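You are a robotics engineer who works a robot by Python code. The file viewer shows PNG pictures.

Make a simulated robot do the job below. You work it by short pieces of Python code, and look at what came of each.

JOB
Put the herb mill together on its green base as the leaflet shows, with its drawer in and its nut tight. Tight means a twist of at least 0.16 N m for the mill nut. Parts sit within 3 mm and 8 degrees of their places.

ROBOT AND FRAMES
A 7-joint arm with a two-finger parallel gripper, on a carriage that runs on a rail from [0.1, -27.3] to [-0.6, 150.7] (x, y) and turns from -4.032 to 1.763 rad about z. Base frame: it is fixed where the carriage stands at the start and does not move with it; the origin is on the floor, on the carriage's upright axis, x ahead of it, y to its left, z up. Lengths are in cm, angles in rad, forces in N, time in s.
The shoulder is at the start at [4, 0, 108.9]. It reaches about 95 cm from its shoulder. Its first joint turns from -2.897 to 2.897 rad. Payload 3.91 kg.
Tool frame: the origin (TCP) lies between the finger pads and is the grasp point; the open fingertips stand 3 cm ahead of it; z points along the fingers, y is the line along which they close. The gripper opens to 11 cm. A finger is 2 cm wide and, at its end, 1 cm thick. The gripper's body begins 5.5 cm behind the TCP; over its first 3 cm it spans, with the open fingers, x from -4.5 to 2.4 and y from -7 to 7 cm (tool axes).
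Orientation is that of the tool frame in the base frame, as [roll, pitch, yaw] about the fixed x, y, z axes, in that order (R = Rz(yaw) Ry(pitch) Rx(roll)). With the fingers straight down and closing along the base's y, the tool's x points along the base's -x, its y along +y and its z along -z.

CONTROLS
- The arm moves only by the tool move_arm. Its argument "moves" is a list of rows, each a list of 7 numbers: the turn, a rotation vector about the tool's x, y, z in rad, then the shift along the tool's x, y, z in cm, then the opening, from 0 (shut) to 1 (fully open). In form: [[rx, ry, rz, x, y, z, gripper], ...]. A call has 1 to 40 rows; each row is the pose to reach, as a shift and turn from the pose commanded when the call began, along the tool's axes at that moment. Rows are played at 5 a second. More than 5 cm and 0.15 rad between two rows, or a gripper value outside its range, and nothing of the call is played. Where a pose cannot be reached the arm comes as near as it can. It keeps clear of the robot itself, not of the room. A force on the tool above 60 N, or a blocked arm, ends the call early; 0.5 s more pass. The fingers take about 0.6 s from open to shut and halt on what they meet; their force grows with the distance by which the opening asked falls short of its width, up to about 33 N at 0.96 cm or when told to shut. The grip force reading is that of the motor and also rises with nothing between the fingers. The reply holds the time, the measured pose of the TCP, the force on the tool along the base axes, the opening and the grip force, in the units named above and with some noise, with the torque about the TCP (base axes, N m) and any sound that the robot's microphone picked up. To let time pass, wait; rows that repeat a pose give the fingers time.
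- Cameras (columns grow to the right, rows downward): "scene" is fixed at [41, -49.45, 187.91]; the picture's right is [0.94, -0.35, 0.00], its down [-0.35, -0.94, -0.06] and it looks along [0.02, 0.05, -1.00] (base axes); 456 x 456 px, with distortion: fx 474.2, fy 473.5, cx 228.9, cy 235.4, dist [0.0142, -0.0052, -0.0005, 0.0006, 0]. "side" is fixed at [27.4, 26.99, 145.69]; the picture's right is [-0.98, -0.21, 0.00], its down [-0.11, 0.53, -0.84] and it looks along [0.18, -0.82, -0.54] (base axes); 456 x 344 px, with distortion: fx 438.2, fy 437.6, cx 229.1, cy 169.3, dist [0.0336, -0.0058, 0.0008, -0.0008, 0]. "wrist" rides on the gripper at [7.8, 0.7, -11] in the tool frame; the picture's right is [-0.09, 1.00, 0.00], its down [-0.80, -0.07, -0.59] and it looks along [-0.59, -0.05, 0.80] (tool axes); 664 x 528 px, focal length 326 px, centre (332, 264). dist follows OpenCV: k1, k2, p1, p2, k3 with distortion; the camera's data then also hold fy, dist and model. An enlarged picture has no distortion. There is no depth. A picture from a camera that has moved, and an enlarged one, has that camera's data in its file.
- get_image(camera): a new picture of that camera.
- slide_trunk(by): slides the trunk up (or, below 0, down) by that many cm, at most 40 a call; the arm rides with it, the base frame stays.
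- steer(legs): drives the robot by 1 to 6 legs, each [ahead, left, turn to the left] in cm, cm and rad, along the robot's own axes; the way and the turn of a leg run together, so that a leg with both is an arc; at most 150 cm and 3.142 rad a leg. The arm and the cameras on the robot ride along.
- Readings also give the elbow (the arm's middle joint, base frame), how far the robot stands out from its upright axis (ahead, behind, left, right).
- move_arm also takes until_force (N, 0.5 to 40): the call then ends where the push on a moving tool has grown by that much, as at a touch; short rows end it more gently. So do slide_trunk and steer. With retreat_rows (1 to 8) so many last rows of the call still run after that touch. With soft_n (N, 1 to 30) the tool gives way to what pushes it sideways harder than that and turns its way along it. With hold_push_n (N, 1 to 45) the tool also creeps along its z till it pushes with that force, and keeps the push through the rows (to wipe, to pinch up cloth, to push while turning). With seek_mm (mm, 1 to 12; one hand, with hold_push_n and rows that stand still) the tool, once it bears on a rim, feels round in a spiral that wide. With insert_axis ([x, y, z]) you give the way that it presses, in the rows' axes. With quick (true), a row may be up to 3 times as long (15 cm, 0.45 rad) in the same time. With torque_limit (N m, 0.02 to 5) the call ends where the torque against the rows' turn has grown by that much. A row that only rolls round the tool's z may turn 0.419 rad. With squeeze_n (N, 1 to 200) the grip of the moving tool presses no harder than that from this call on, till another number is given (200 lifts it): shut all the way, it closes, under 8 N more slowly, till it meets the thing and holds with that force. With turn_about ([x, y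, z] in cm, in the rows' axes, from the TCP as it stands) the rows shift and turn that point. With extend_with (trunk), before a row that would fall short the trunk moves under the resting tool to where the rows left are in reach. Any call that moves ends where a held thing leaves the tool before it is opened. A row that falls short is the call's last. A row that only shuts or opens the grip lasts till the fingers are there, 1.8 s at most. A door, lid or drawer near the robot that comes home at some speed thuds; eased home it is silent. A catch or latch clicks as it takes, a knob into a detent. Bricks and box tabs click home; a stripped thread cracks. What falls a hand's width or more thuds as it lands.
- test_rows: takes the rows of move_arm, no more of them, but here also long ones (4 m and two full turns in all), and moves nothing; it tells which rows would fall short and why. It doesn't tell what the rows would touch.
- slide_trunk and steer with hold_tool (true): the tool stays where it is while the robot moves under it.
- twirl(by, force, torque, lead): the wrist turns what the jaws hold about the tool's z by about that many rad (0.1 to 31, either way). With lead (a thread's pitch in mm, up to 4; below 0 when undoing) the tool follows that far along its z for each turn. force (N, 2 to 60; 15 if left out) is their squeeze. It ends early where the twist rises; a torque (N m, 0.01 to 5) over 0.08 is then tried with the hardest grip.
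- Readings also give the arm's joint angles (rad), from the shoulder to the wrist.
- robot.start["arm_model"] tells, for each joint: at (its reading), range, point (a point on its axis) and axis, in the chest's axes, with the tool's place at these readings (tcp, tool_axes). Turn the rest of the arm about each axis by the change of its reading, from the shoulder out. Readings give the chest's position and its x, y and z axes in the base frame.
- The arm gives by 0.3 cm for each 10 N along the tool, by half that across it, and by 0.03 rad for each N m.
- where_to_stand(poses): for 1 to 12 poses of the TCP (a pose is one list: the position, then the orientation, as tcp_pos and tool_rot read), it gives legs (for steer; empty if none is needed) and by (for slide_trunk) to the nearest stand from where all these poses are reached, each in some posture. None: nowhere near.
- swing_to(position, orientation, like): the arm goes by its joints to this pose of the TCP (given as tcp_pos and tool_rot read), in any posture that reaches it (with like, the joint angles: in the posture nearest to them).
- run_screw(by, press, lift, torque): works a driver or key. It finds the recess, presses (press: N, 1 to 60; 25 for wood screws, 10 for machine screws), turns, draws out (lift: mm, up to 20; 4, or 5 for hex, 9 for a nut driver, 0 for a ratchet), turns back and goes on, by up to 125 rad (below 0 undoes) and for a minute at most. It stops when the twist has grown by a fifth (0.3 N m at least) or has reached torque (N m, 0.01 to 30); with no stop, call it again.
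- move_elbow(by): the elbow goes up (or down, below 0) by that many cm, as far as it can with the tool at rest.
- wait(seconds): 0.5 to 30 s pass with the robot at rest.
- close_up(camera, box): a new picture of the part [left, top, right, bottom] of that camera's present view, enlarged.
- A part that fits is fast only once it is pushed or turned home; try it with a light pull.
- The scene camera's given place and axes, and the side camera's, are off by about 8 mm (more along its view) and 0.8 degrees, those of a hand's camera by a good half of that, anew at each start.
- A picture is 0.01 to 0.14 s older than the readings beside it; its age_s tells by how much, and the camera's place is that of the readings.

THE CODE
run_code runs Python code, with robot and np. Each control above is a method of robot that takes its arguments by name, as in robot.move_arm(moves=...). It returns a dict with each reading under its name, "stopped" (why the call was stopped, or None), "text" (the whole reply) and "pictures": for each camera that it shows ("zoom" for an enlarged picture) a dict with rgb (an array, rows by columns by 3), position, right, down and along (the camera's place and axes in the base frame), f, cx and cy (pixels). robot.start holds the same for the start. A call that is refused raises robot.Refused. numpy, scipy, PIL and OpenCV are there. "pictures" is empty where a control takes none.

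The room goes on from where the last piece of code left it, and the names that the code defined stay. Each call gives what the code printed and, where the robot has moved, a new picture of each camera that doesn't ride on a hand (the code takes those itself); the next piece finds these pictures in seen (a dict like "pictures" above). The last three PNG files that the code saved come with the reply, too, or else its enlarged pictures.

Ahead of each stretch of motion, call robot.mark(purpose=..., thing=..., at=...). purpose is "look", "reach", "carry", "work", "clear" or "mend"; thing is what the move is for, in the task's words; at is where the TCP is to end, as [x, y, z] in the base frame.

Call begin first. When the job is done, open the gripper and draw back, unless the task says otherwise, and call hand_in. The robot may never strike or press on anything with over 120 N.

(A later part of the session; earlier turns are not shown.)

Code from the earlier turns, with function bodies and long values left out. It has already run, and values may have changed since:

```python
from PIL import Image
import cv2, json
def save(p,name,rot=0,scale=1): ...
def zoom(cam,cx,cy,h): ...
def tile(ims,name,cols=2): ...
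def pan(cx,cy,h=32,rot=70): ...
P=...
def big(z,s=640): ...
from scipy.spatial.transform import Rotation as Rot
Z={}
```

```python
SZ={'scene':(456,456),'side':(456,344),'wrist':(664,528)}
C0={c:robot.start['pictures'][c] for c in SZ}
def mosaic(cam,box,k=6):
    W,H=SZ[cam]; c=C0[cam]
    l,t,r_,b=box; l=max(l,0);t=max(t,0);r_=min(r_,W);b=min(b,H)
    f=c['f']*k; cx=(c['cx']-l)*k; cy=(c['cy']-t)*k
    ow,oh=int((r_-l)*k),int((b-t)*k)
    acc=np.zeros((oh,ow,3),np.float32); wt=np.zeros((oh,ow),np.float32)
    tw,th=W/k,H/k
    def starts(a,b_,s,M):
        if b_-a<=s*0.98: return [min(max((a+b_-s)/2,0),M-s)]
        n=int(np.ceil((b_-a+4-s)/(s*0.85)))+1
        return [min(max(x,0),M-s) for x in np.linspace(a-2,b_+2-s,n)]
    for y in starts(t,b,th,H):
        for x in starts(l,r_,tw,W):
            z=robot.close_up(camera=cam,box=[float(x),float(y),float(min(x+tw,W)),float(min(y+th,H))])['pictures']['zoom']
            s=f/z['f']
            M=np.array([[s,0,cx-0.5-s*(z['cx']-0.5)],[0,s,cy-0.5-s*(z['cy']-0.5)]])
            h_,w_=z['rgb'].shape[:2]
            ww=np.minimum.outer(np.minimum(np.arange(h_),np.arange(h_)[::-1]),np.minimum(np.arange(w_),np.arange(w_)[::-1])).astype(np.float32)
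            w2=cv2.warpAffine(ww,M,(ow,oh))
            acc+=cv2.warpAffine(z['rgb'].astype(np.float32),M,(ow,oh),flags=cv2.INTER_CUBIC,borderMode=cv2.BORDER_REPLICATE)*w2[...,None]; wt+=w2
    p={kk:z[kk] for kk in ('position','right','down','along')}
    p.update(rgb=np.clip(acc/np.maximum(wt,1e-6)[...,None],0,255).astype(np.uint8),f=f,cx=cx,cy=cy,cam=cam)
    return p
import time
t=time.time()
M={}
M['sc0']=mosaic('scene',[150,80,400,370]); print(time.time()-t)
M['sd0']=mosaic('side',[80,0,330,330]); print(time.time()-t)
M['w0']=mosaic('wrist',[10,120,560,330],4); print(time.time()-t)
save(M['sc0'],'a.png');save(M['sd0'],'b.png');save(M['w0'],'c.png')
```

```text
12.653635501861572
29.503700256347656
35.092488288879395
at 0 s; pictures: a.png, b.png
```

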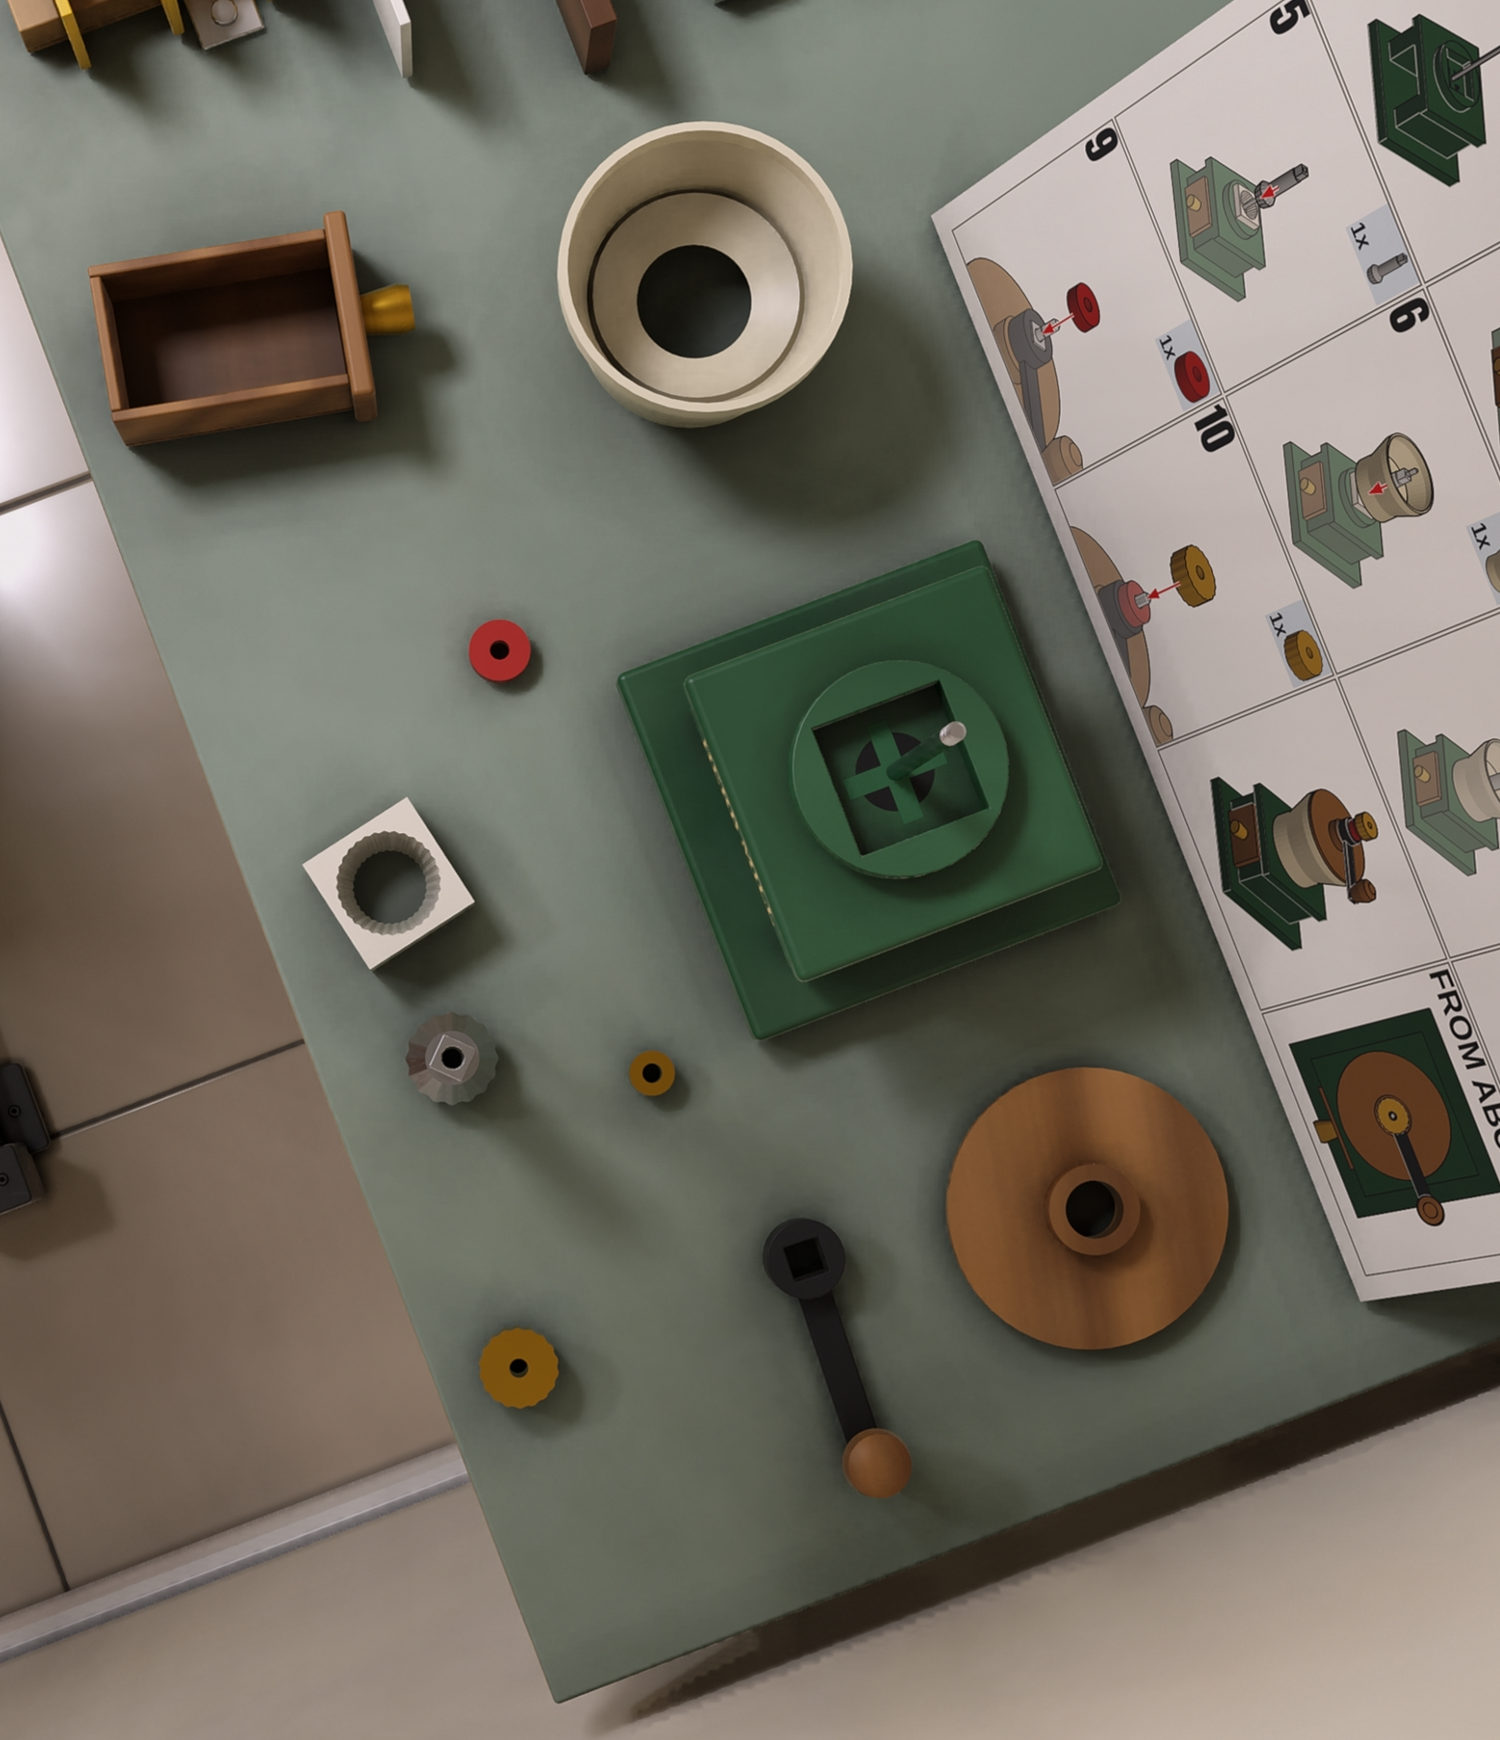

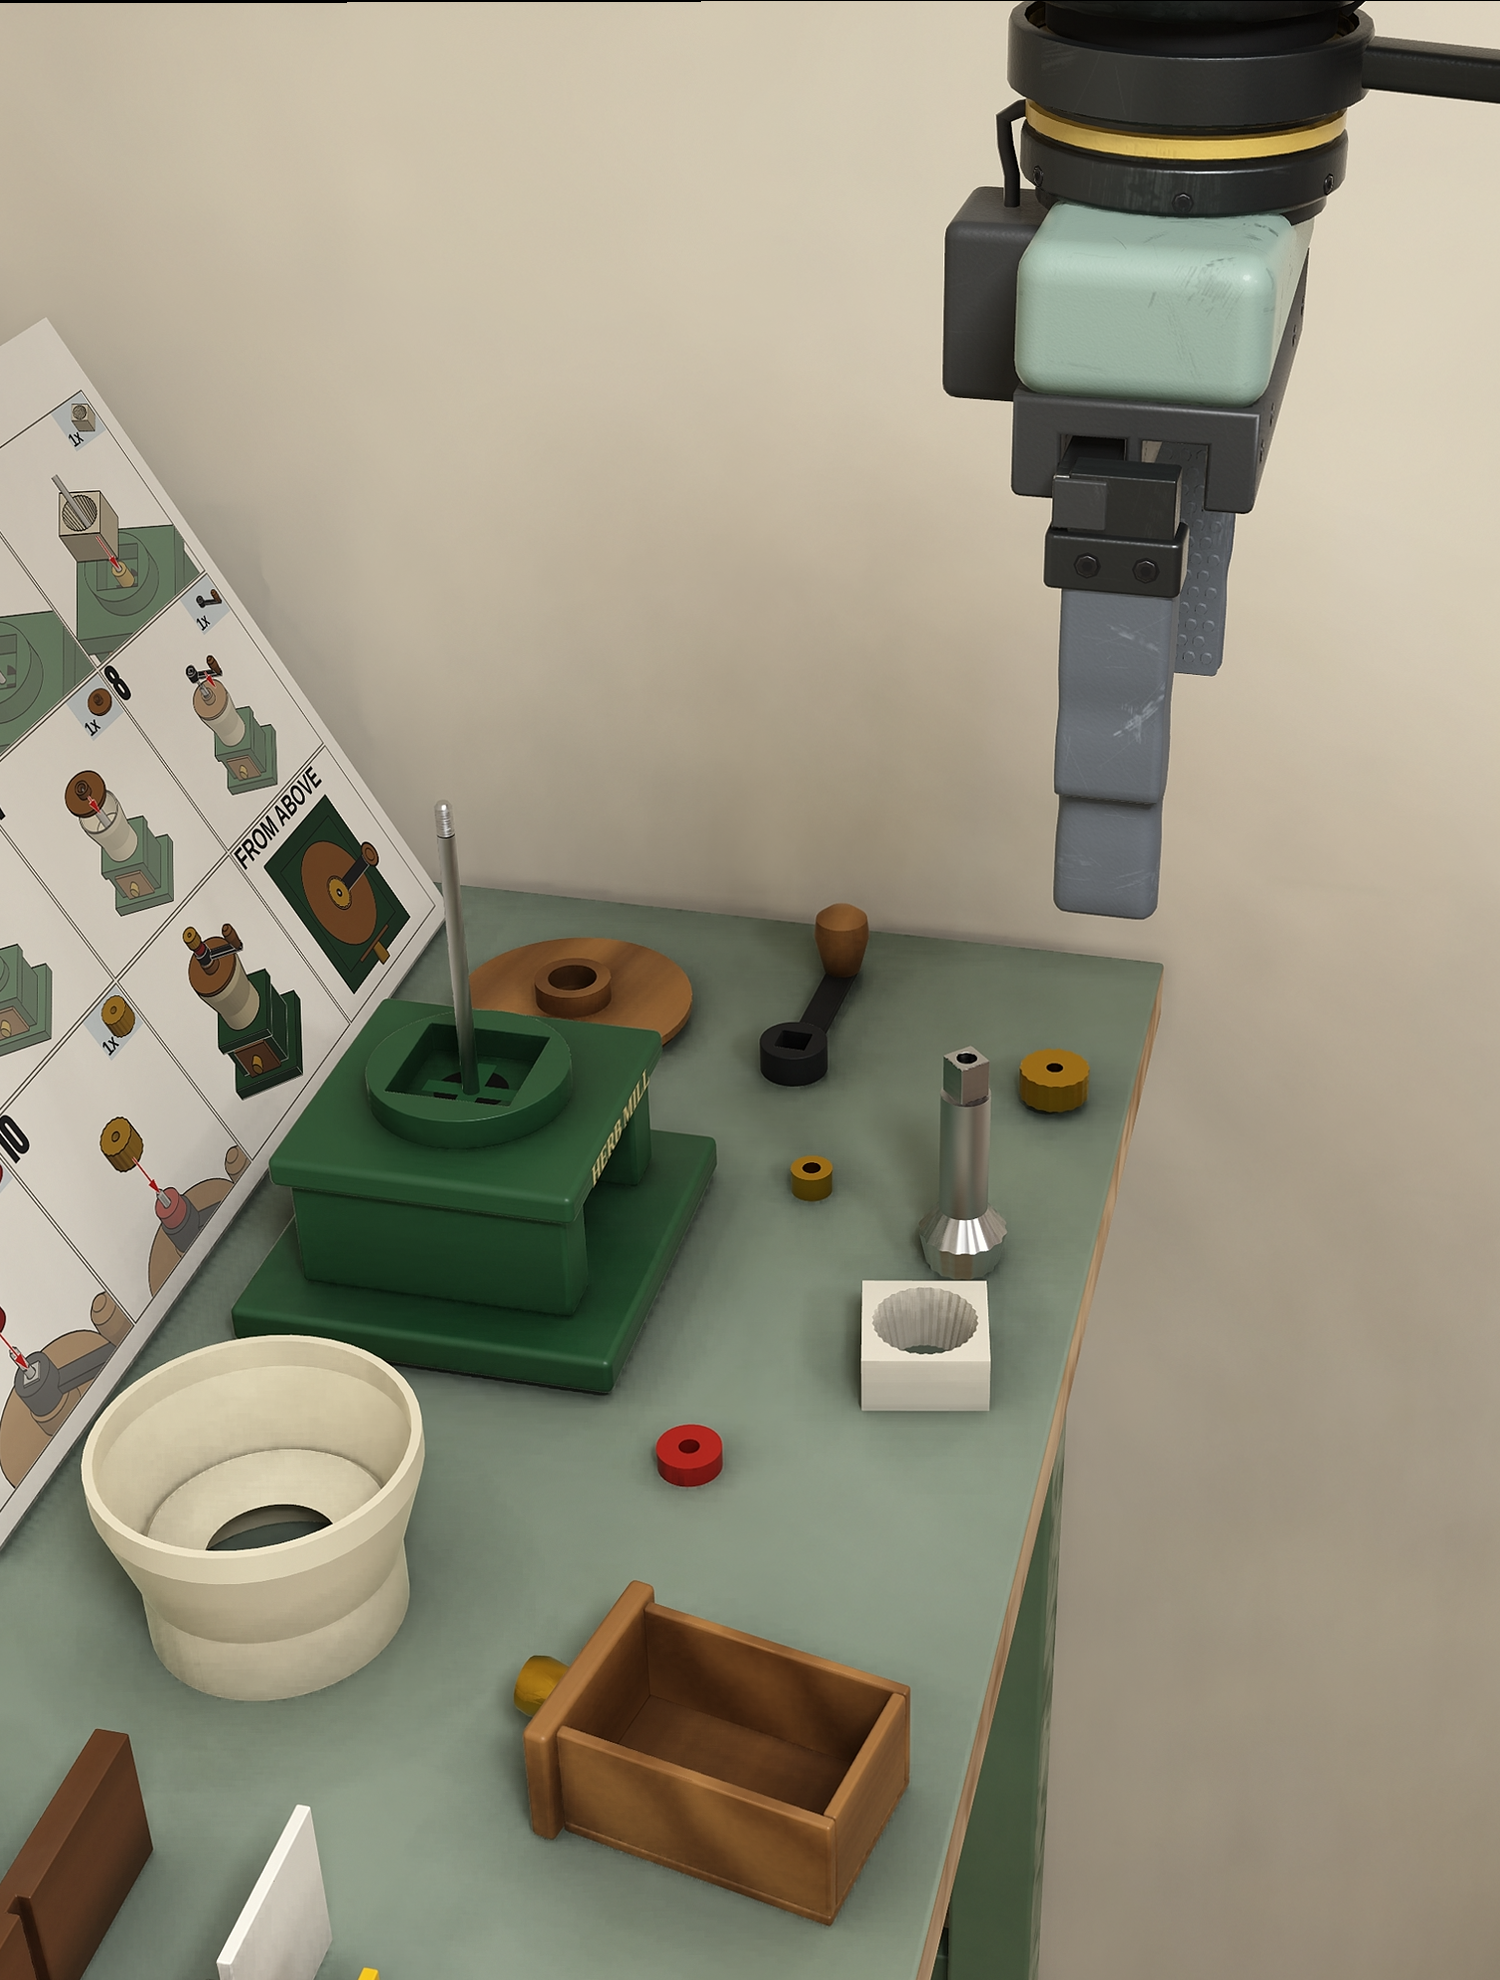

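View /workdir/runs/start0/c.png

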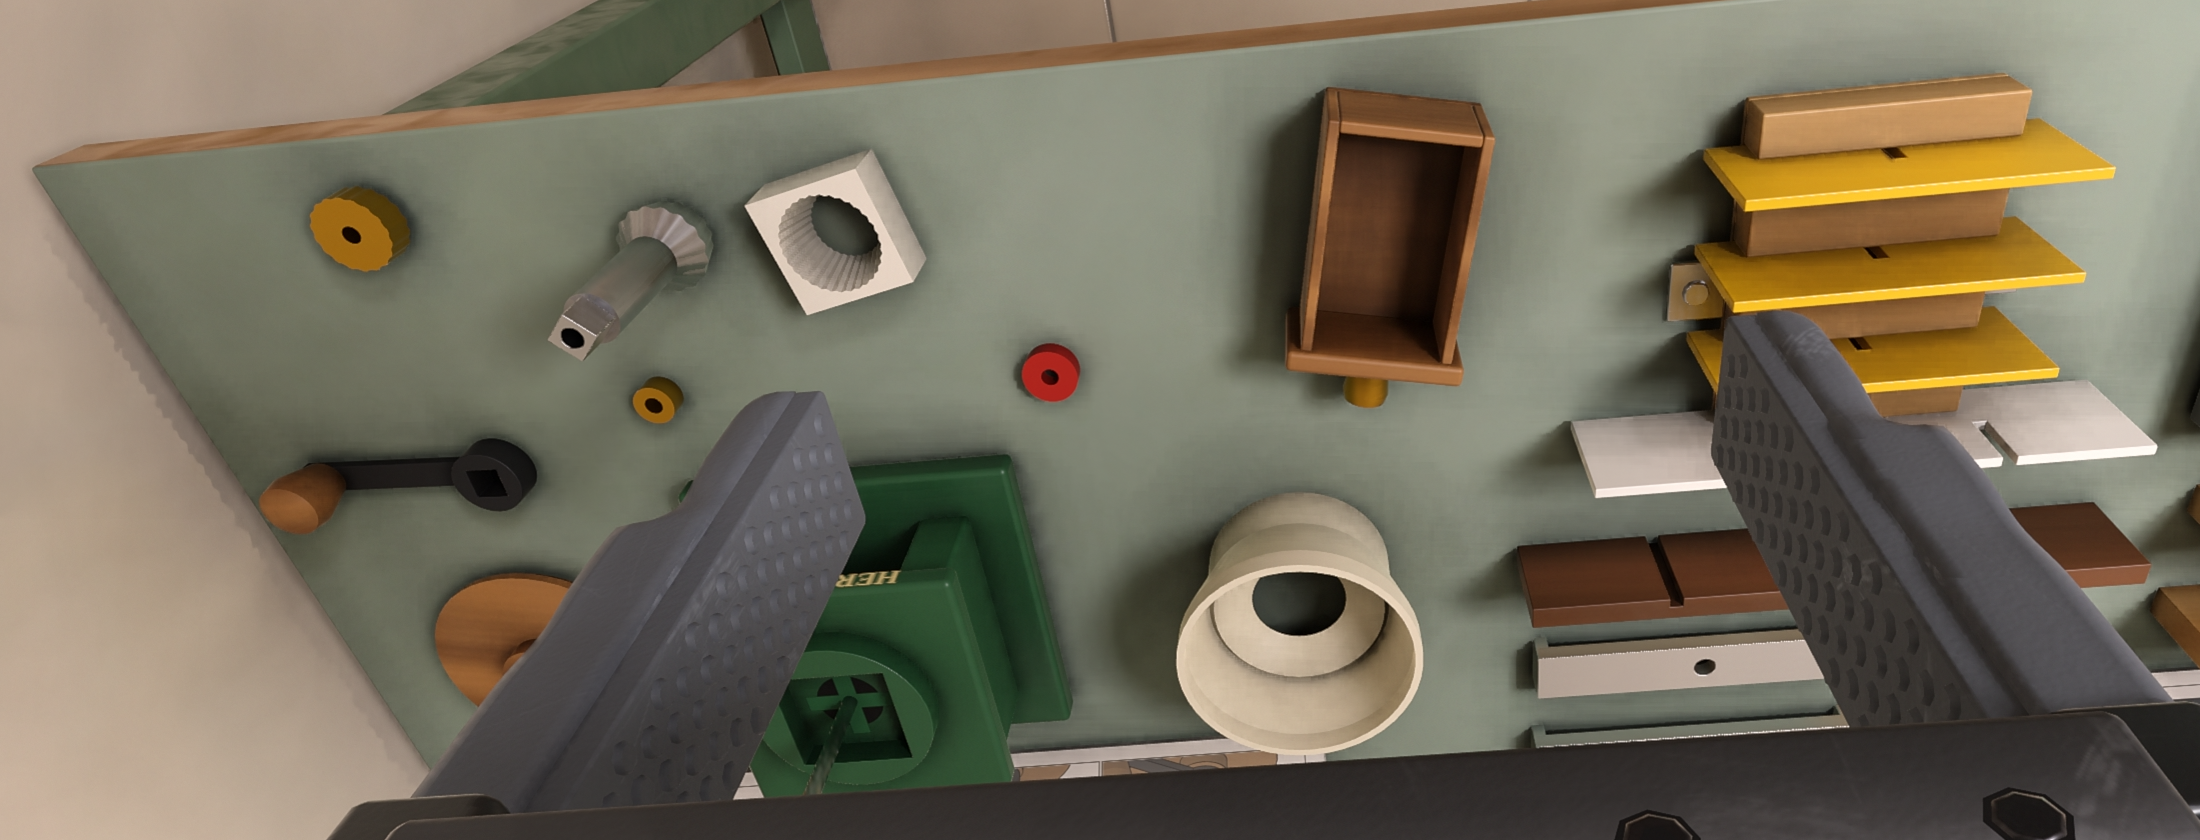

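```python
from scipy.optimize import least_squares
def Rof(rpy): return Rot.from_euler('xyz',rpy).as_matrix()
def camR(p):
    R=np.array([p['right'],p['down'],p['along']]).T
    u,_,v=np.linalg.svd(R); return u@v
def nrm(p,uv): 
    uv=np.asarray(uv,float); return (uv+0.5-np.array([p['cx'],p['cy']]))/p['f']
CAL={'scene':np.zeros(6),'side':np.zeros(6),'wrist':np.zeros(6)}
def pose(p,cal=None):
    d=(cal or CAL)[p['cam']]; R=camR(p)
    return np.array(p['position'])+R@d[:3], R@Rot.from_rotvec(d[3:]).as_matrix()
def proj(p,X,cal=None):
    o,R=pose(p,cal); Y=(np.asarray(X,float)-o)@R
    return Y[...,:2]/Y[...,2:]*p['f']+np.array([p['cx'],p['cy']])-0.5
def ray(p,uv):
    o,R=pose(p); d=R@np.append(nrm(p,uv),1); return o,d/np.linalg.norm(d)
def atz(p,uv,z,ax=2):
    o,d=ray(p,uv); return o+d*(z-o[ax])/d[ax]
def tri(*obs):
    A=np.zeros((3,3));b=np.zeros(3)
    for p,uv in obs:
        o,d=ray(M[p] if isinstance(p,str) else p,uv); Q=np.eye(3)-np.outer(d,d); A+=Q;b+=Q@o
    return np.linalg.solve(A,b)
OBS={}
OBS['sc0']=dict(nut=(518.5,1368),spacer=(652,1073),washer=(499.5,650),spindle=(452,1057.5),crank=(805,1258),lid=(1095,1209),A=(303,865),B=(407.5,797),C=(474.5,902),D=(370,969.5),P1=(812,728),P2=(941,681),P3=(988,808),P4=(860.5,855),tc=(556,1702),rod=(954,732))
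OBS['sd0']=dict(nut=(1055,1067.5),spacer=(811.5,1167.5),washer=(689,1446),spindle=(966,1058),crank=(794,1041),lid=(572,976),C=(862,1281),D=(987,1281),A=(991,1360),B=(862,1360),A0=(989,1410),B0=(862,1410),P3=(429,1023),P4=(550,1035),P1=(512,1107),P2=(384,1093),tc=(1162,964),rod=(443,802))
OBS['w0']=dict(nut=(351,234.5),spacer=(654,405.5),washer=(1050,377),spindle=(572,338),crank=(488,483),D=(745,205),A=(855,169),B=(913,281),C=(807,315),A0=(871,150),B0=(927,259),P1=(885,673),P2=(913,758),tc=(33,168))
np.set_printoptions(precision=3,suppress=True,linewidth=160)
names=sorted({n for o in OBS.values() for n in o})
PT={n:tri(*[(k,o[n]) for k,o in OBS.items() if n in o]) for n in names}
for n in names: print(n,PT[n])
def crops(key,pts,h=20,s=5,cols=8):
    p=M[key] if isinstance(key,str) else key; out=[]
    for n,uv in pts.items():
        Mx=np.array([[s,0,h*s-uv[0]*s],[0,s,h*s-uv[1]*s]],float)
        c=cv2.warpAffine(p['rgb'],Mx,(2*h*s,2*h*s),flags=cv2.INTER_CUBIC)
        c=(255*(c/max(c.max(),1))**0.7).astype(np.uint8)
        cv2.drawMarker(c,(h*s,h*s),(0,255,255),cv2.MARKER_CROSS,14,1); cv2.putText(c,n,(2,14),0,0.5,(255,255,0),1)
        out.append(c)
    return out
tile(sum([crops(k,OBS[k]) for k in OBS],[]),'a.png',8)
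```

```text
A [ 38.502 -40.188  89.024]
A0 [ 39.087 -41.419  85.269]
B [ 42.689 -39.242  89.053]
B0 [ 43.344 -40.382  85.403]
C [ 43.626 -43.444  89.023]
D [ 39.412 -44.371  88.989]
P1 [ 55.596 -42.316  95.327]
P2 [ 60.15  -42.366  95.244]
P3 [ 60.125 -46.452  94.973]
P4 [ 55.623 -46.46   95.077]
crank [ 50.018 -58.946  88.219]
lid [ 59.939 -60.658  88.369]
nut [ 39.42  -59.021  88.36 ]
rod [ 57.855 -44.36  105.201]
spacer [ 47.347 -51.115  87.885]
spindle [ 40.978 -48.262  95.527]
tc [ 36.586 -70.507  86.617]
washer [ 47.594 -35.378  87.72 ]
at 0 s; pictures: a.png
```

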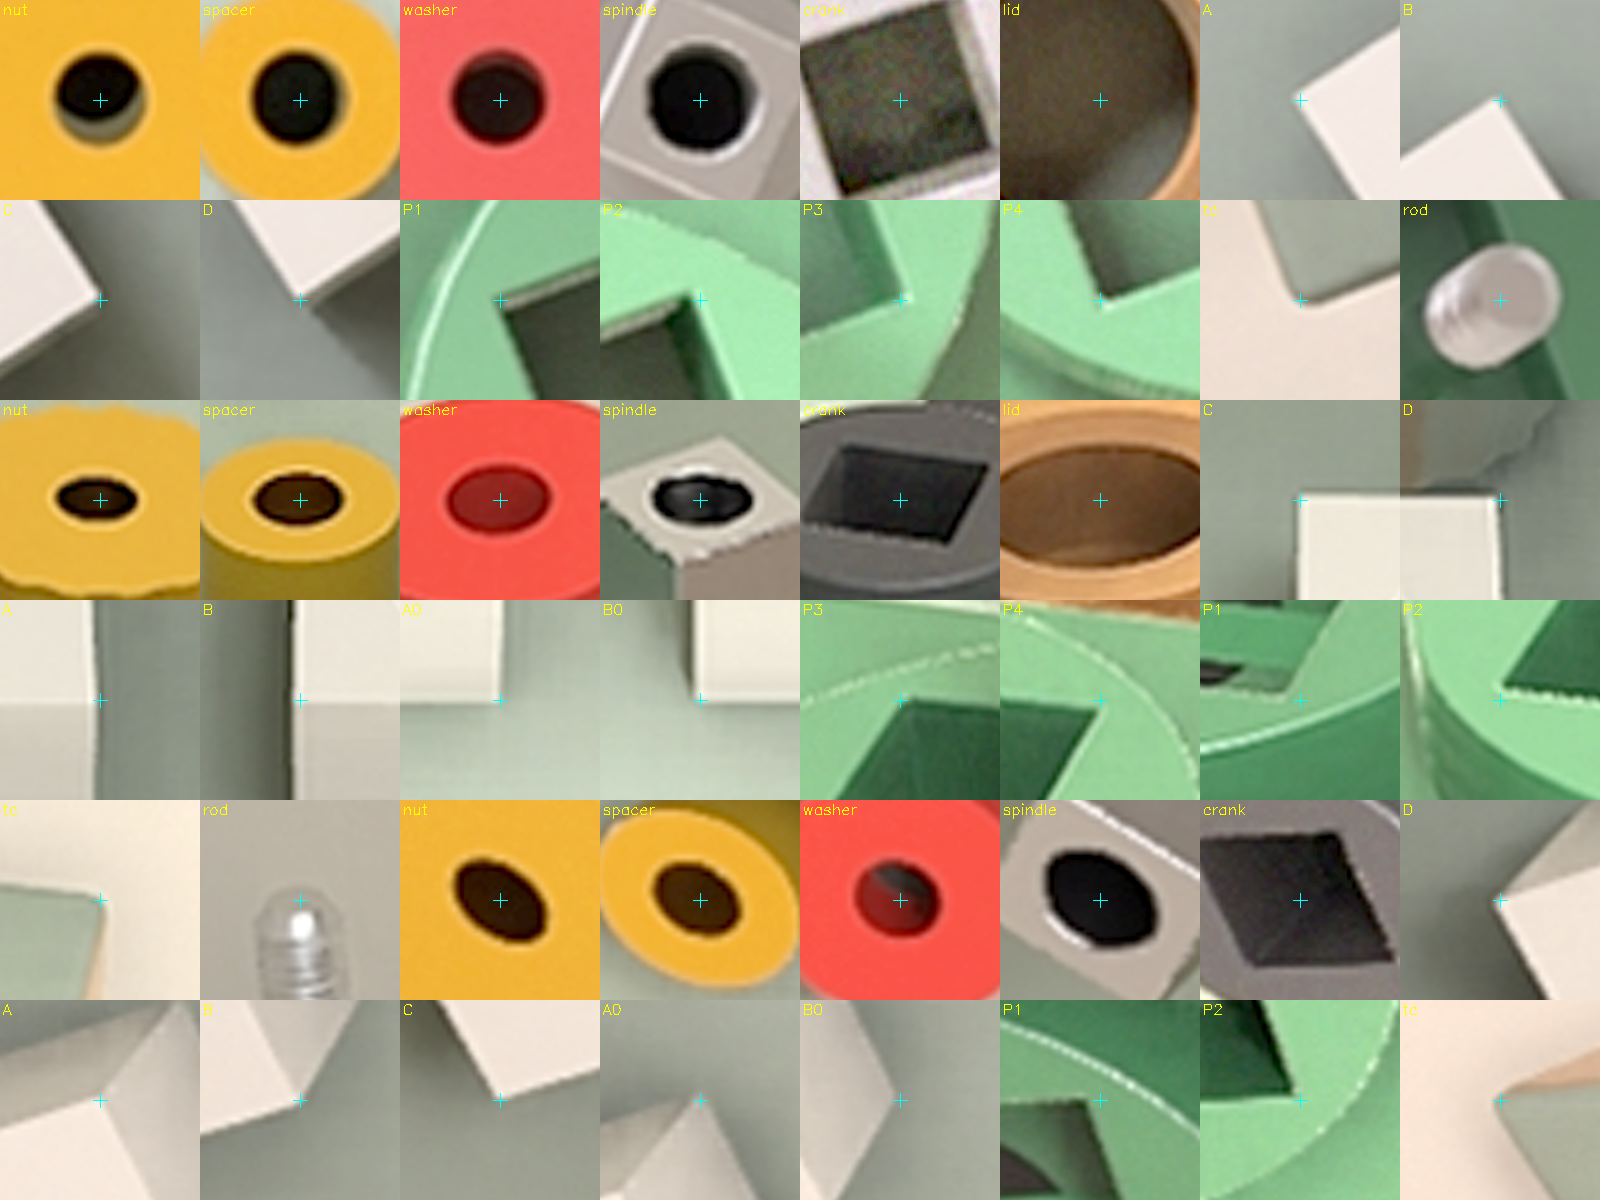

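```python
OBS['sc0'].update(P1=(812,730),P2=(939,680),P3=(989,808),P4=(861.5,856),tc=(556,1704),rod=(955.5,731),A=(302.3,864.8),B=(407.3,796.8),C=(474.3,901.5),D=(370.3,969.3),crank=(804,1257.5),lid=(1094,1209),spindle=(452.3,1057.3),nut=(518.5,1367.8),spacer=(651.8,1072.6),washer=(499.3,649.6))
OBS['sd0'].update(nut=(1054.3,1067.3),spacer=(811.1,1167.3),washer=(688.7,1445.9),spindle=(966.3,1057.9),crank=(793.3,1040),lid=(572,977),C=(862,1279.8),D=(986.5,1280.3),A=(990.3,1360.3),B=(861,1360.3),A0=(989,1410.3),B0=(861,1410.3),P3=(430,1022.5),P4=(550,1036.6),P1=(509,1106),P2=(384.5,1090.5),tc=(1163,963.5),rod=(443,801))
OBS['w0'].update(P1=(882,673.3),P2=(911.5,757),crank=(487.3,483),A0=(871,149),B0=(926.5,259),tc=(32,167))
for k in M: M[k]['tcp']=np.array(robot.start['tcp_pos']); M[k]['R']=Rof(robot.start['tool_rot']); M[k]['w']=robot.start['grip_width']
def gridcrop(p,uv,h=60,s=6,step=20,gam=0.7):
    p=M[p] if isinstance(p,str) else p
    Mx=np.array([[s,0,h*s-uv[0]*s],[0,s,h*s-uv[1]*s]],float)
    c=cv2.warpAffine(p['rgb'],Mx,(int(2*h*s),int(2*h*s)),flags=cv2.INTER_CUBIC)
    c=(255*(c/max(c.max(),1))**gam).astype(np.uint8)
    xs=np.arange(np.ceil((uv[0]-h)/step)*step,uv[0]+h,step); ys=np.arange(np.ceil((uv[1]-h)/step)*step,uv[1]+h,step)
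    for x in xs:
        cv2.putText(c,str(int(x)),(int((x-uv[0]+h)*s)-12,12),0,0.4,(255,255,0),1)
        for y in ys: cv2.drawMarker(c,(int(round((x-uv[0]+h)*s)),int(round((y-uv[1]+h)*s))),(0,255,255),cv2.MARKER_CROSS,5,1)
    for y in ys: cv2.putText(c,str(int(y)),(0,int((y-uv[1]+h)*s)+4),0,0.4,(255,255,0),1)
    return c
tile([gridcrop('w0',(820,460),100,3),gridcrop('w0',(1740,390),100,3),gridcrop('sd0',(1200,650),50,6),gridcrop('sd0',(1105,880),75,4)],'a.png')
T0=M['w0']['tcp'];R0=M['w0']['R']
for q in [(1,-5.49,3),(-1,-5.49,3),(1,5.49,3),(-1,5.49,3)]:
    print(q,proj(M['w0'],T0+R0@q),proj(M['sd0'],T0+R0@q))
print(R0.T@(M['w0']['position']-T0), R0.T@camR(M['w0']))
```

```text
(1, -5.49, 3) [827.113 380.922] [1217.738  656.754]
(-1, -5.49, 3) [873.211 518.253] [1134.776  649.284]
(1, 5.49, 3) [1751.892  305.254] [1159.675  879.076]
(-1, 5.49, 3) [1732.521  453.038] [1063.285  868.92 ]
[  7.899   0.708 -11.018] [[-0.09  -0.802 -0.591]
 [ 0.996 -0.072 -0.054]
 [ 0.    -0.594  0.805]]
at 0 s; pictures: a.png
```

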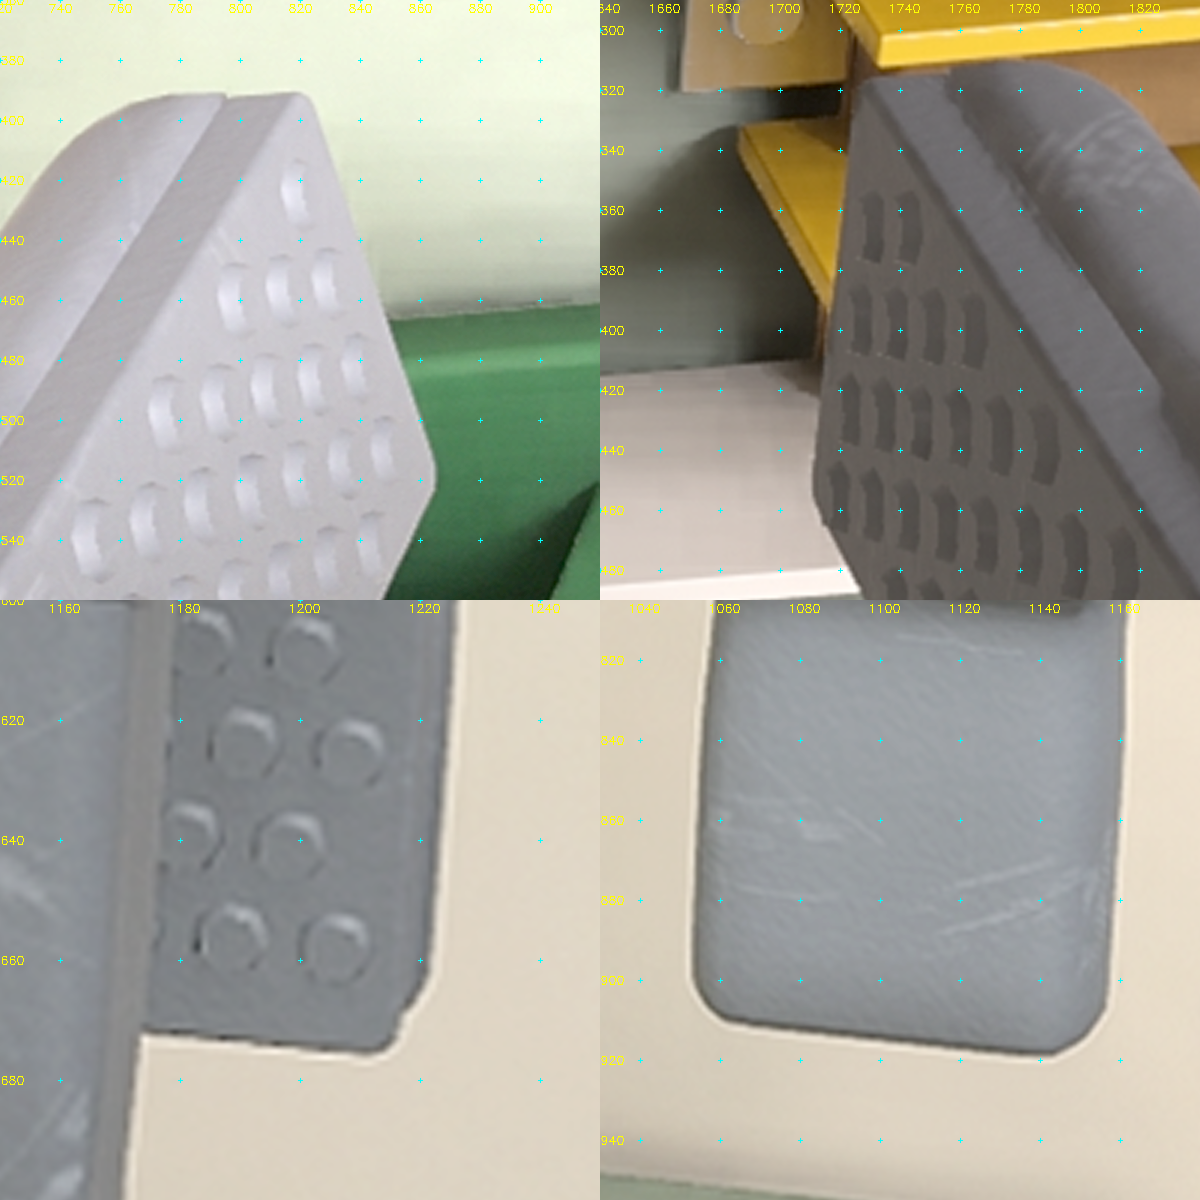

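```python
FOBS=[('w0',(1,-1),(821.5,389)),('w0',(-1,-1),(866,520)),('w0',(1,1),(1727,313)),('w0',(-1,1),(1710,456.5)),('sd0',(1,-1),(1216,676))]
PAD=np.array([0.95,3.0,0.0])
SAMEZ=[['A','B','C','D'],['P1','P2','P3','P4'],['A0','B0','tc']]
VERT=[('A','A0'),('B','B0')]
EXTRA=[]
def BA(verbose=True):
    global PT,CAL,PAD
    names=sorted(n for n in {n for o in OBS.values() for n in o} if sum(n in o for o in OBS.values())>=2)
    for n in names:
        if n not in PT: PT[n]=tri(*[(k,o[n]) for k,o in OBS.items() if n in o])
    def unpack(x):
        return {'scene':x[:6],'side':x[6:12],'wrist':x[12:18]},x[18:21],dict(zip(names,x[21:].reshape(-1,3)))
    def res(x,lab=None):
        cal,pad,P=unpack(x); r=[]
        for c,s in(('scene',1),('side',1),('wrist',0.55)):
            r+=list(cal[c]/(s*np.array([.5,.5,.8,.009,.009,.009])))
        r+=list((pad-[0.95,3,0])/[.1,.05,.03])
        for k,o in OBS.items():
            ns=[n for n in o if n in P]
            if not ns: continue
            X=np.array([P[n] for n in ns]); p=M[k]
            e=proj(p,X,cal)-np.array([o[n] for n in ns])
            d=np.linalg.norm(X-p['position'],axis=1)
            sg=np.sqrt(0.8**2+((0.015*p['f']/d)**2 if p['cam']=='wrist' else 0*d))
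            r+=list((e/sg[:,None]).ravel())
            if lab is not None: lab+= [(k,n,e_/s_) for n,e_,s_ in zip(ns,e,sg)]
        for k,(sx,sy),uv in FOBS:
            p=M[k]; X=p['tcp']+p['R']@np.array([sx*pad[0],sy*(p['w']/2+pad[2]),pad[1]])
            d=np.linalg.norm(X-p['position']); sg=np.hypot(1,0.03*p['f']/d)
            e=(proj(p,X,cal)-uv)/sg; r+=list(e)
            if lab is not None: lab.append((k,(sx,sy),e))
        for g in SAMEZ:
            for n in g[1:]: r.append((P[n][2]-P[g[0]][2])/(0.05 if n=='tc' else 0.02))
        for a,b in VERT: r+=list((P[a][:2]-P[b][:2])/0.02)
        for fn in EXTRA: r+=list(fn(cal,pad,P))
        return np.array(r)
    x0=np.concatenate([CAL['scene'],CAL['side'],CAL['wrist'],PAD]+[PT[n] for n in names])
    s=least_squares(res,x0,loss='soft_l1',f_scale=2.5,x_scale='jac')
    CAL,PAD,P=unpack(s.x); PT.update(P)
    sd=np.sqrt(np.diag(np.linalg.inv(s.jac.T@s.jac)))
    lab=[];rr=res(s.x,lab)
    print('rms',np.sqrt(np.mean(rr**2)),'pad',PAD)
    for c in CAL: print(c,CAL[c][:3],np.degrees(CAL[c][3:]))
    if verbose:
        for i,n in enumerate(names): print(n,PT[n],sd[21+3*i:24+3*i])
    print([(k,n,e.round(1)) for k,n,e in lab if np.abs(e).max()>2])
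BA()
def Rdown(a):  # fingers down; a = turn about base z from the start orientation
    return Rot.from_euler('z',a).as_matrix()@np.diag([-1.,1,-1])
def rpy(R): return Rot.from_matrix(R).as_euler('xyz').tolist()
ps=[[60,-60.5,91]+rpy(Rdown(0)),[58,-44.4,118]+rpy(Rdown(0)),[39.4,-59,90]+rpy(Rdown(0)),[46,-22,92]+rpy(Rdown(2.95)),[58,-25,94]+rpy(Rdown(0)),[58,-44.4,97]+rpy(Rdown(0))]
print(robot.where_to_stand(poses=ps))
```

```text
rms 0.3699111239553641 pad [0.978 3.003 0.007]
scene [-0.09   0.233  0.447] [-0.393  0.493  0.353]
side [ 0.076 -0.056  0.35 ] [ 0.391 -0.012 -0.116]
wrist [ 0.208  0.098 -0.311] [ 0.436 -0.078 -0.021]
A [ 38.638 -40.943  88.692] [0.124 0.149 0.274]
A0 [ 38.64  -40.946  86.499] [0.125 0.149 0.292]
B [ 42.876 -40.008  88.69 ] [0.142 0.146 0.274]
B0 [ 42.883 -40.01   86.502] [0.144 0.146 0.292]
C [ 43.797 -44.249  88.698] [0.148 0.174 0.275]
D [ 39.558 -45.171  88.689] [0.129 0.177 0.274]
P1 [ 55.905 -43.187  95.009] [0.203 0.167 0.239]
P2 [ 60.383 -43.147  95.012] [0.234 0.172 0.24 ]
P3 [ 60.414 -47.629  95.009] [0.237 0.199 0.24 ]
P4 [ 55.93  -47.64   95.012] [0.207 0.195 0.239]
crank [ 50.193 -59.874  87.983] [0.194 0.286 0.297]
lid [ 60.168 -61.804  88.498] [0.257 0.306 0.307]
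nut [ 39.53  -59.926  88.129] [0.145 0.28  0.288]
rod [ 58.122 -45.416 105.326] [0.207 0.172 0.171]
spacer [ 47.538 -51.997  87.556] [0.174 0.23  0.293]
spindle [ 41.137 -49.078  95.264] [0.125 0.192 0.226]
tc [ 36.603 -71.502  86.475] [0.156 0.37  0.301]
washer [ 47.804 -36.122  87.34 ] [0.168 0.132 0.29 ]
[]
{'stopped': None, 'text': 'legs: [[0.11, -27.71, 0.0]]\nby: 0.0', 'legs': [[0.11, -27.71, 0.0]], 'by': 0.0, 'pictures': {}}
at 0 s; pictures: scene, side
```

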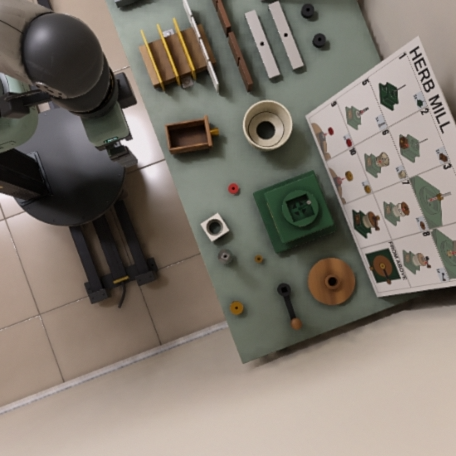

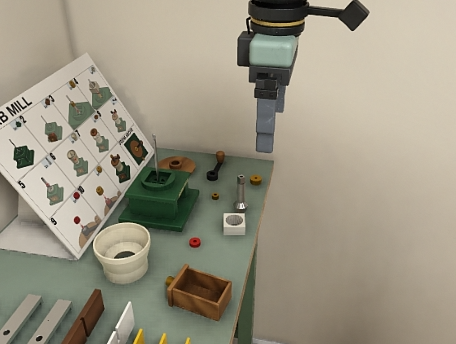

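```python
ZT=86.5
def T(**kw): return tri(*kw.items())
print('drawer rear top corners', T(sc0=(89,268),sd0=(833,1821),w0=(1495,137)), T(sc0=(112,421),sd0=(909,1687),w0=(1324,120)))
print('drawer side-front top', T(sc0=(324,229),sd0=(558,1735)), T(sc0=(348,383),sd0=(653,1603)))
print('front plate top', T(sc0=(334,213),sd0=(538,1733)), T(sc0=(362,392),sd0=(642,1583)))
print('rear bottom', T(sc0=(128,446),w0=(1325,88)), T(sd0=(831,1924),w0=(1481,104)))
for z in (88.5,89): print('knob end',atz(M['sc0'],(408,284),z),atz(M['sc0'],(415,328),z),'root',atz(M['sc0'],(362,294),z),atz(M['sc0'],(368,331),z))
print('knob sd', [atz(M['sd0'],u,-22.9,1) for u in[(540,1655),(513,1700),(532,1716)]])
print('base plate top corners',T(sc0=(619,679),sd0=(610,1366),w0=(1009,460)),T(sc0=(758,1040),sd0=(716,1138)),T(sc0=(980,540),sd0=(232,1308)))
print('base top corners',T(sc0=(685,680),sd0=(574,1203),w0=(951,582)),T(sc0=(801,982),sd0=(661,1031)),T(sc0=(988,565),sd0=(270,1160)),T(sc0=(1104,868),sd0=(385,999)))
print('leaflet',T(sc0=(931,216),w0=(1325,738)),atz(M['sc0'],(931,216),88),atz(M['sc0'],(1361,1301),88),T(sc0=(1365,1276),sd0=(437,913)),T(sc0=(1363,961),sd0=(324,747)),T(sc0=(1158,746),sd0=(232,1148)),T(sc0=(1335,676),sd0=(113,985)))
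print('hopper top',T(sc0=(705,266),sd0=(254,1448),w0=(1300,660)))
print('crank knob',T(sc0=(878,1466),sd0=(842,912)))
def circ(c,r,n=72):
    t=np.linspace(0,2*np.pi,n+1); return np.asarray(c,float)+np.c_[r*np.cos(t),r*np.sin(t),0*t]
def diam(k,u1,u2,z): return np.linalg.norm(atz(M[k],u1,z)-atz(M[k],u2,z))
print('spacer',diam('sc0',(629,1073),(675,1073),87.55),diam('sc0',(642.3,1073),(661.3,1073),87.55))
print('washer',diam('sc0',(469,650),(530,650),87.3),diam('sc0',(490,650),(508.7,650),87.3))
print('nut',diam('sc0',(479,1368),(559,1368),88.1),diam('sc0',(509.3,1368),(527.7,1368),88.1))
print('crank',diam('sc0',(764,1258),(845,1258),88))
print('lid',diam('sc0',(947,1208),(1229,1208),87.5),diam('sc0',(1049,1209),(1140,1209),88.5),diam('sc0',(1065,1209),(1124,1209),88.5))
print('hopper',diam('sc0',(557,268),(853,268),93.3),diam('sc0',(637,301),(751,301),89.3))
print('boss',diam('sc0',(792,768),(1010,768),95))
print('spindle',diam('sc0',(406,1058),(498,1058),88.5),diam('sc0',(425,1058),(479,1058),94),diam('sc0',(441.3,1058),(463.3,1058),95.2))
print('rod',np.linalg.norm(atz(M['sd0'],(439,860),-45.4,1)-atz(M['sd0'],(457,860),-45.4,1)),atz(M['sd0'],(446,836),-45.1,1),atz(M['sd0'],(471,1091),-45.4,1))
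print('opening',[atz(M['sd0'],u,88.0) for u in[(574,1314),(588,1293),(638,1186),(650,1168),(303,1279)]],[atz(M['w0'],u,88.0) for u in[(917,521),(967,518)]])
print('spindle z',[atz(M['sd0'],u,y,1) for u,y in[((965,1105),-48.2),((964,1219),-48.2),((964,1254),-47.5)]])
```

```text
drawer rear top corners [ 38.922 -19.208  90.601] [ 37.917 -24.543  90.38 ]
drawer side-front top [ 47.031 -20.711  90.378] [ 45.919 -26.052  90.406]
front plate top [ 47.506 -20.404  90.676] [ 46.317 -26.551  90.633]
rear bottom [ 37.971 -24.544  86.648] [ 38.983 -19.162  86.574]
knob end [ 49.273 -23.015  88.5  ] [ 48.954 -24.571  88.5  ] root [ 47.631 -22.783  88.5  ] [ 47.367 -24.092  88.5  ]
knob end [ 49.231 -23.15   89.   ] [ 48.913 -24.697  89.   ] root [ 47.597 -22.919  89.   ] [ 47.334 -24.221  89.   ]
knob sd [array([ 48.205, -22.9  ,  90.971]), array([ 49.161, -22.9  ,  88.967]), array([ 48.632, -22.9  ,  88.44 ])]
base plate top corners [ 51.245 -38.579  87.92 ] [ 51.342 -52.232  88.183] [ 64.924 -38.554  88.303]
base top corners [ 52.735 -40.033  93.677] [ 52.798 -50.792  93.714] [ 63.493 -40.055  93.772] [ 63.538 -50.803  93.658]
leaflet [ 67.744 -26.869  87.515] [ 67.564 -27.085  88.   ] [ 67.832 -68.13   88.   ] [ 68.412 -67.501  87.344] [ 67.725 -56.235 101.11 ] [ 68.502 -47.426  88.372] [ 72.64  -47.558  95.011]
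hopper top [ 58.431 -27.182  92.965]
crank knob [ 49.857 -67.164  89.872]
spacer 1.6149397144749364 0.6670395432438916
washer 2.1612585366119954 0.6625491648076525
nut 2.776433220217379 0.6385777973435545
crank 2.8240899303754383
lid 9.906415754805728 3.1648297212325986 2.051922545991439
hopper 9.93897273296642 3.987842122278093
boss 7.131594056223636
spindle 3.196320955689511 1.7718208941795717 0.7125848095302799
rod 0.6454753863738636 [ 58.008 -45.1   104.2  ] [ 58.167 -45.4    93.838]
opening [array([ 53.36 , -41.127,  88.   ]), array([ 53.245, -42.352,  88.   ]), array([ 53.396, -48.858,  88.   ]), array([ 53.291, -50.057,  88.   ]), array([ 63.337, -40.959,  88.   ])] [array([ 53.578, -42.822,  88.   ]), array([ 53.614, -40.706,  88.   ])]
spindle z [array([ 40.984, -48.2  ,  93.881]), array([ 40.94 , -48.2  ,  88.936]), array([ 40.788, -47.5  ,  87.906])]
at 0 s; pictures: none, as the robot has not moved
```

```python
S={'r':robot.start,'a':0.0,'g':1.0}
LOG=[]
def upd(r,show=True):
    S['r']=r; LOG.append({k:v for k,v in r.items() if k!='pictures'})
    S['p']=np.array(r['tcp_pos']); S['R']=Rof(r['tool_rot'])
    zz=-S['R'][:,2]; ax=np.cross([0,0,1],zz); n=np.linalg.norm(ax)
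    tv=ax/n*np.arctan2(n,zz[2]) if n>1e-9 else np.zeros(3)
    Q=Rot.from_rotvec(-tv).as_matrix()@S['R']@np.diag([-1.,1,-1])
    a=np.arctan2(Q[1,0],Q[0,0]); S['a']=a+2*np.pi*np.round((S['a']-a)/(2*np.pi)); S['t']=tv[:2]
    if show:
        print('t',r['time'],'p',S['p'],'yaw %.2f'%np.degrees(S['a']),'tilt',np.degrees(S['t']).round(2),'F',r['ft_force'],'M',r['moment'],'w',r['grip_width'],'gf',r['grip_force'],'stop',r['stopped'])
        ex=[l for l in r['text'].split('\n') if l.split(':')[0] not in ('time','tcp_pos','tool_rot','ft_force','moment','grip_width','grip_force','joint angles','elbow','trunk travel left (down, up)','robot x, y, heading','stands out','chest position','chest axes')]
        if ex: print('  ',ex)
    return r
upd(robot.start)
def Rq(q): return Rot.from_rotvec([q[4],q[5],0]).as_matrix()@Rdown(q[3])
def W(p=None,a=None,w=None,t=None): return dict(p=p,a=a,w=w,t=t)   # a, t in degrees, w in cm
def plan(wps,v=3.2,om=0.14,blend=3.0,ramp=2.0):
    q=[np.r_[S['p'],S['a'],S['t'],S['g']]]
    for w in wps:
        n=q[-1].copy()
        if w['p'] is not None: n[:3]=w['p']
        if w['a'] is not None: n[3]=np.radians(w['a'])
        n[4:6]=0 if w['t'] is None else np.radians(w['t'])
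        if w['w'] is not None: n[6]=w['w']/11
        q.append(n)
    pts=[q[0]]
    for i in range(1,len(q)-1):
        d0=np.linalg.norm((q[i]-q[i-1])[:3]); d1=np.linalg.norm((q[i+1]-q[i])[:3])
        A=q[i]+(q[i-1]-q[i])*min(0.5,blend/max(d0,1e-6)); B=q[i]+(q[i+1]-q[i])*min(0.5,blend/max(d1,1e-6))
        for s in np.linspace(0,1,12): pts.append((1-s)**2*A+2*s*(1-s)*q[i]+s*s*B)
    pts.append(q[-1]); pts=np.array(pts); d=np.diff(pts,axis=0)
    c=np.r_[0,np.cumsum(np.maximum.reduce([np.linalg.norm(d[:,:3],axis=1)/v,np.linalg.norm(d[:,3:6],axis=1)/om,np.abs(d[:,6])/0.35])+1e-9)]
    L=c[-1]; n=int(np.ceil(L+ramp if L>ramp else 2*np.sqrt(L*ramp))); n=max(n,1)
    k=np.arange(n)+0.5; sp=np.minimum(1,np.minimum(k,n-k)/max(ramp,0.5)); s=np.cumsum(sp)/sp.sum()*L
    Q=np.array([np.interp(s,c,pts[:,j]) for j in range(7)]).T
    return [[float(x) for x in np.r_[Rot.from_matrix(S['R'].T@Rq(x)).as_rotvec(),S['R'].T@(x[:3]-S['p']),np.clip(x[6],0,1)]] for x in Q],Q
def go(wps,v=3.2,om=0.14,blend=3.0,ramp=2.0,test=False,**kw):
    rows,Q=plan(wps,v,om,blend,ramp)
    if test: print(len(rows),robot.test_rows(moves=rows)['text']); return
    r=robot.move_arm(moves=rows,**kw); S['a']=Q[-1,3] if not r['stopped'] else (S['a']+Q[-1,3])/2; S['g']=float(np.clip(Q[-1,6],0,1))
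    return upd(r)
def grip(w,**kw):
    S['g']=w/11; return upd(robot.move_arm(moves=[[0,0,0,0,0,0,w/11]],**kw))
def shot(key,cam,box,k=6):
    p=mosaic(cam,box,k); p.update(tcp=S['p'].copy(),R=S['R'].copy(),w=S['r']['grip_width']); M[key]=p; return p
robot.mark(purpose='reach',thing='drawer',at=[48.6,-23.8,90.6])
r=upd(robot.steer(legs=[[0.1,-26.8,0]],hold_tool=True)); print(r['text'])
go([W([48.6,-23.8,103],169.2,4.0),W([48.6,-23.8,97])],test=True)
```

```text
t 0.0 p [ 32.95 -25.54 121.95] yaw 0.03 tilt [-0.03 -0.06] F [0.0, 0.0, 0.4] M [0.0, 0.0, 0.0] w 10.98 gf 0.0 stop None
t 6.0 p [ 32.83 -24.99 121.77] yaw 0.03 tilt [-0.03 -0.06] F [0.0, 0.3, 0.2] M [-0.03, -0.05, 0.0] w 10.98 gf 0.1 stop None
time: 6.0
tcp_pos: [32.83, -24.99, 121.77]
tool_rot: [-3.141, 0.001, -3.141]
ft_force: [0.0, 0.3, 0.2]
moment: [-0.03, -0.05, 0.0]
grip_width: 10.98
grip_force: 0.1
joint angles: [-0.422, -0.304, -0.29, 2.073, -0.087, 1.36, 0.164]
elbow: [-2.6, -30.74, 146.29]
trunk travel left (down, up): [-53.4, 5.6]
robot x, y, heading: [0.09, -26.62, -0.0]
stands out: [37.3, 20.9, 198.2, 21.9]
chest position: [0.21, -26.43, 108.88]
chest axes: [[1.0, 0.0008, 0.0], [-0.0008, 1.0, -0.0001], [0.0, 0.0001, 1.0]]
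25 every row is in reach
at 6 s; pictures: scene, side
```

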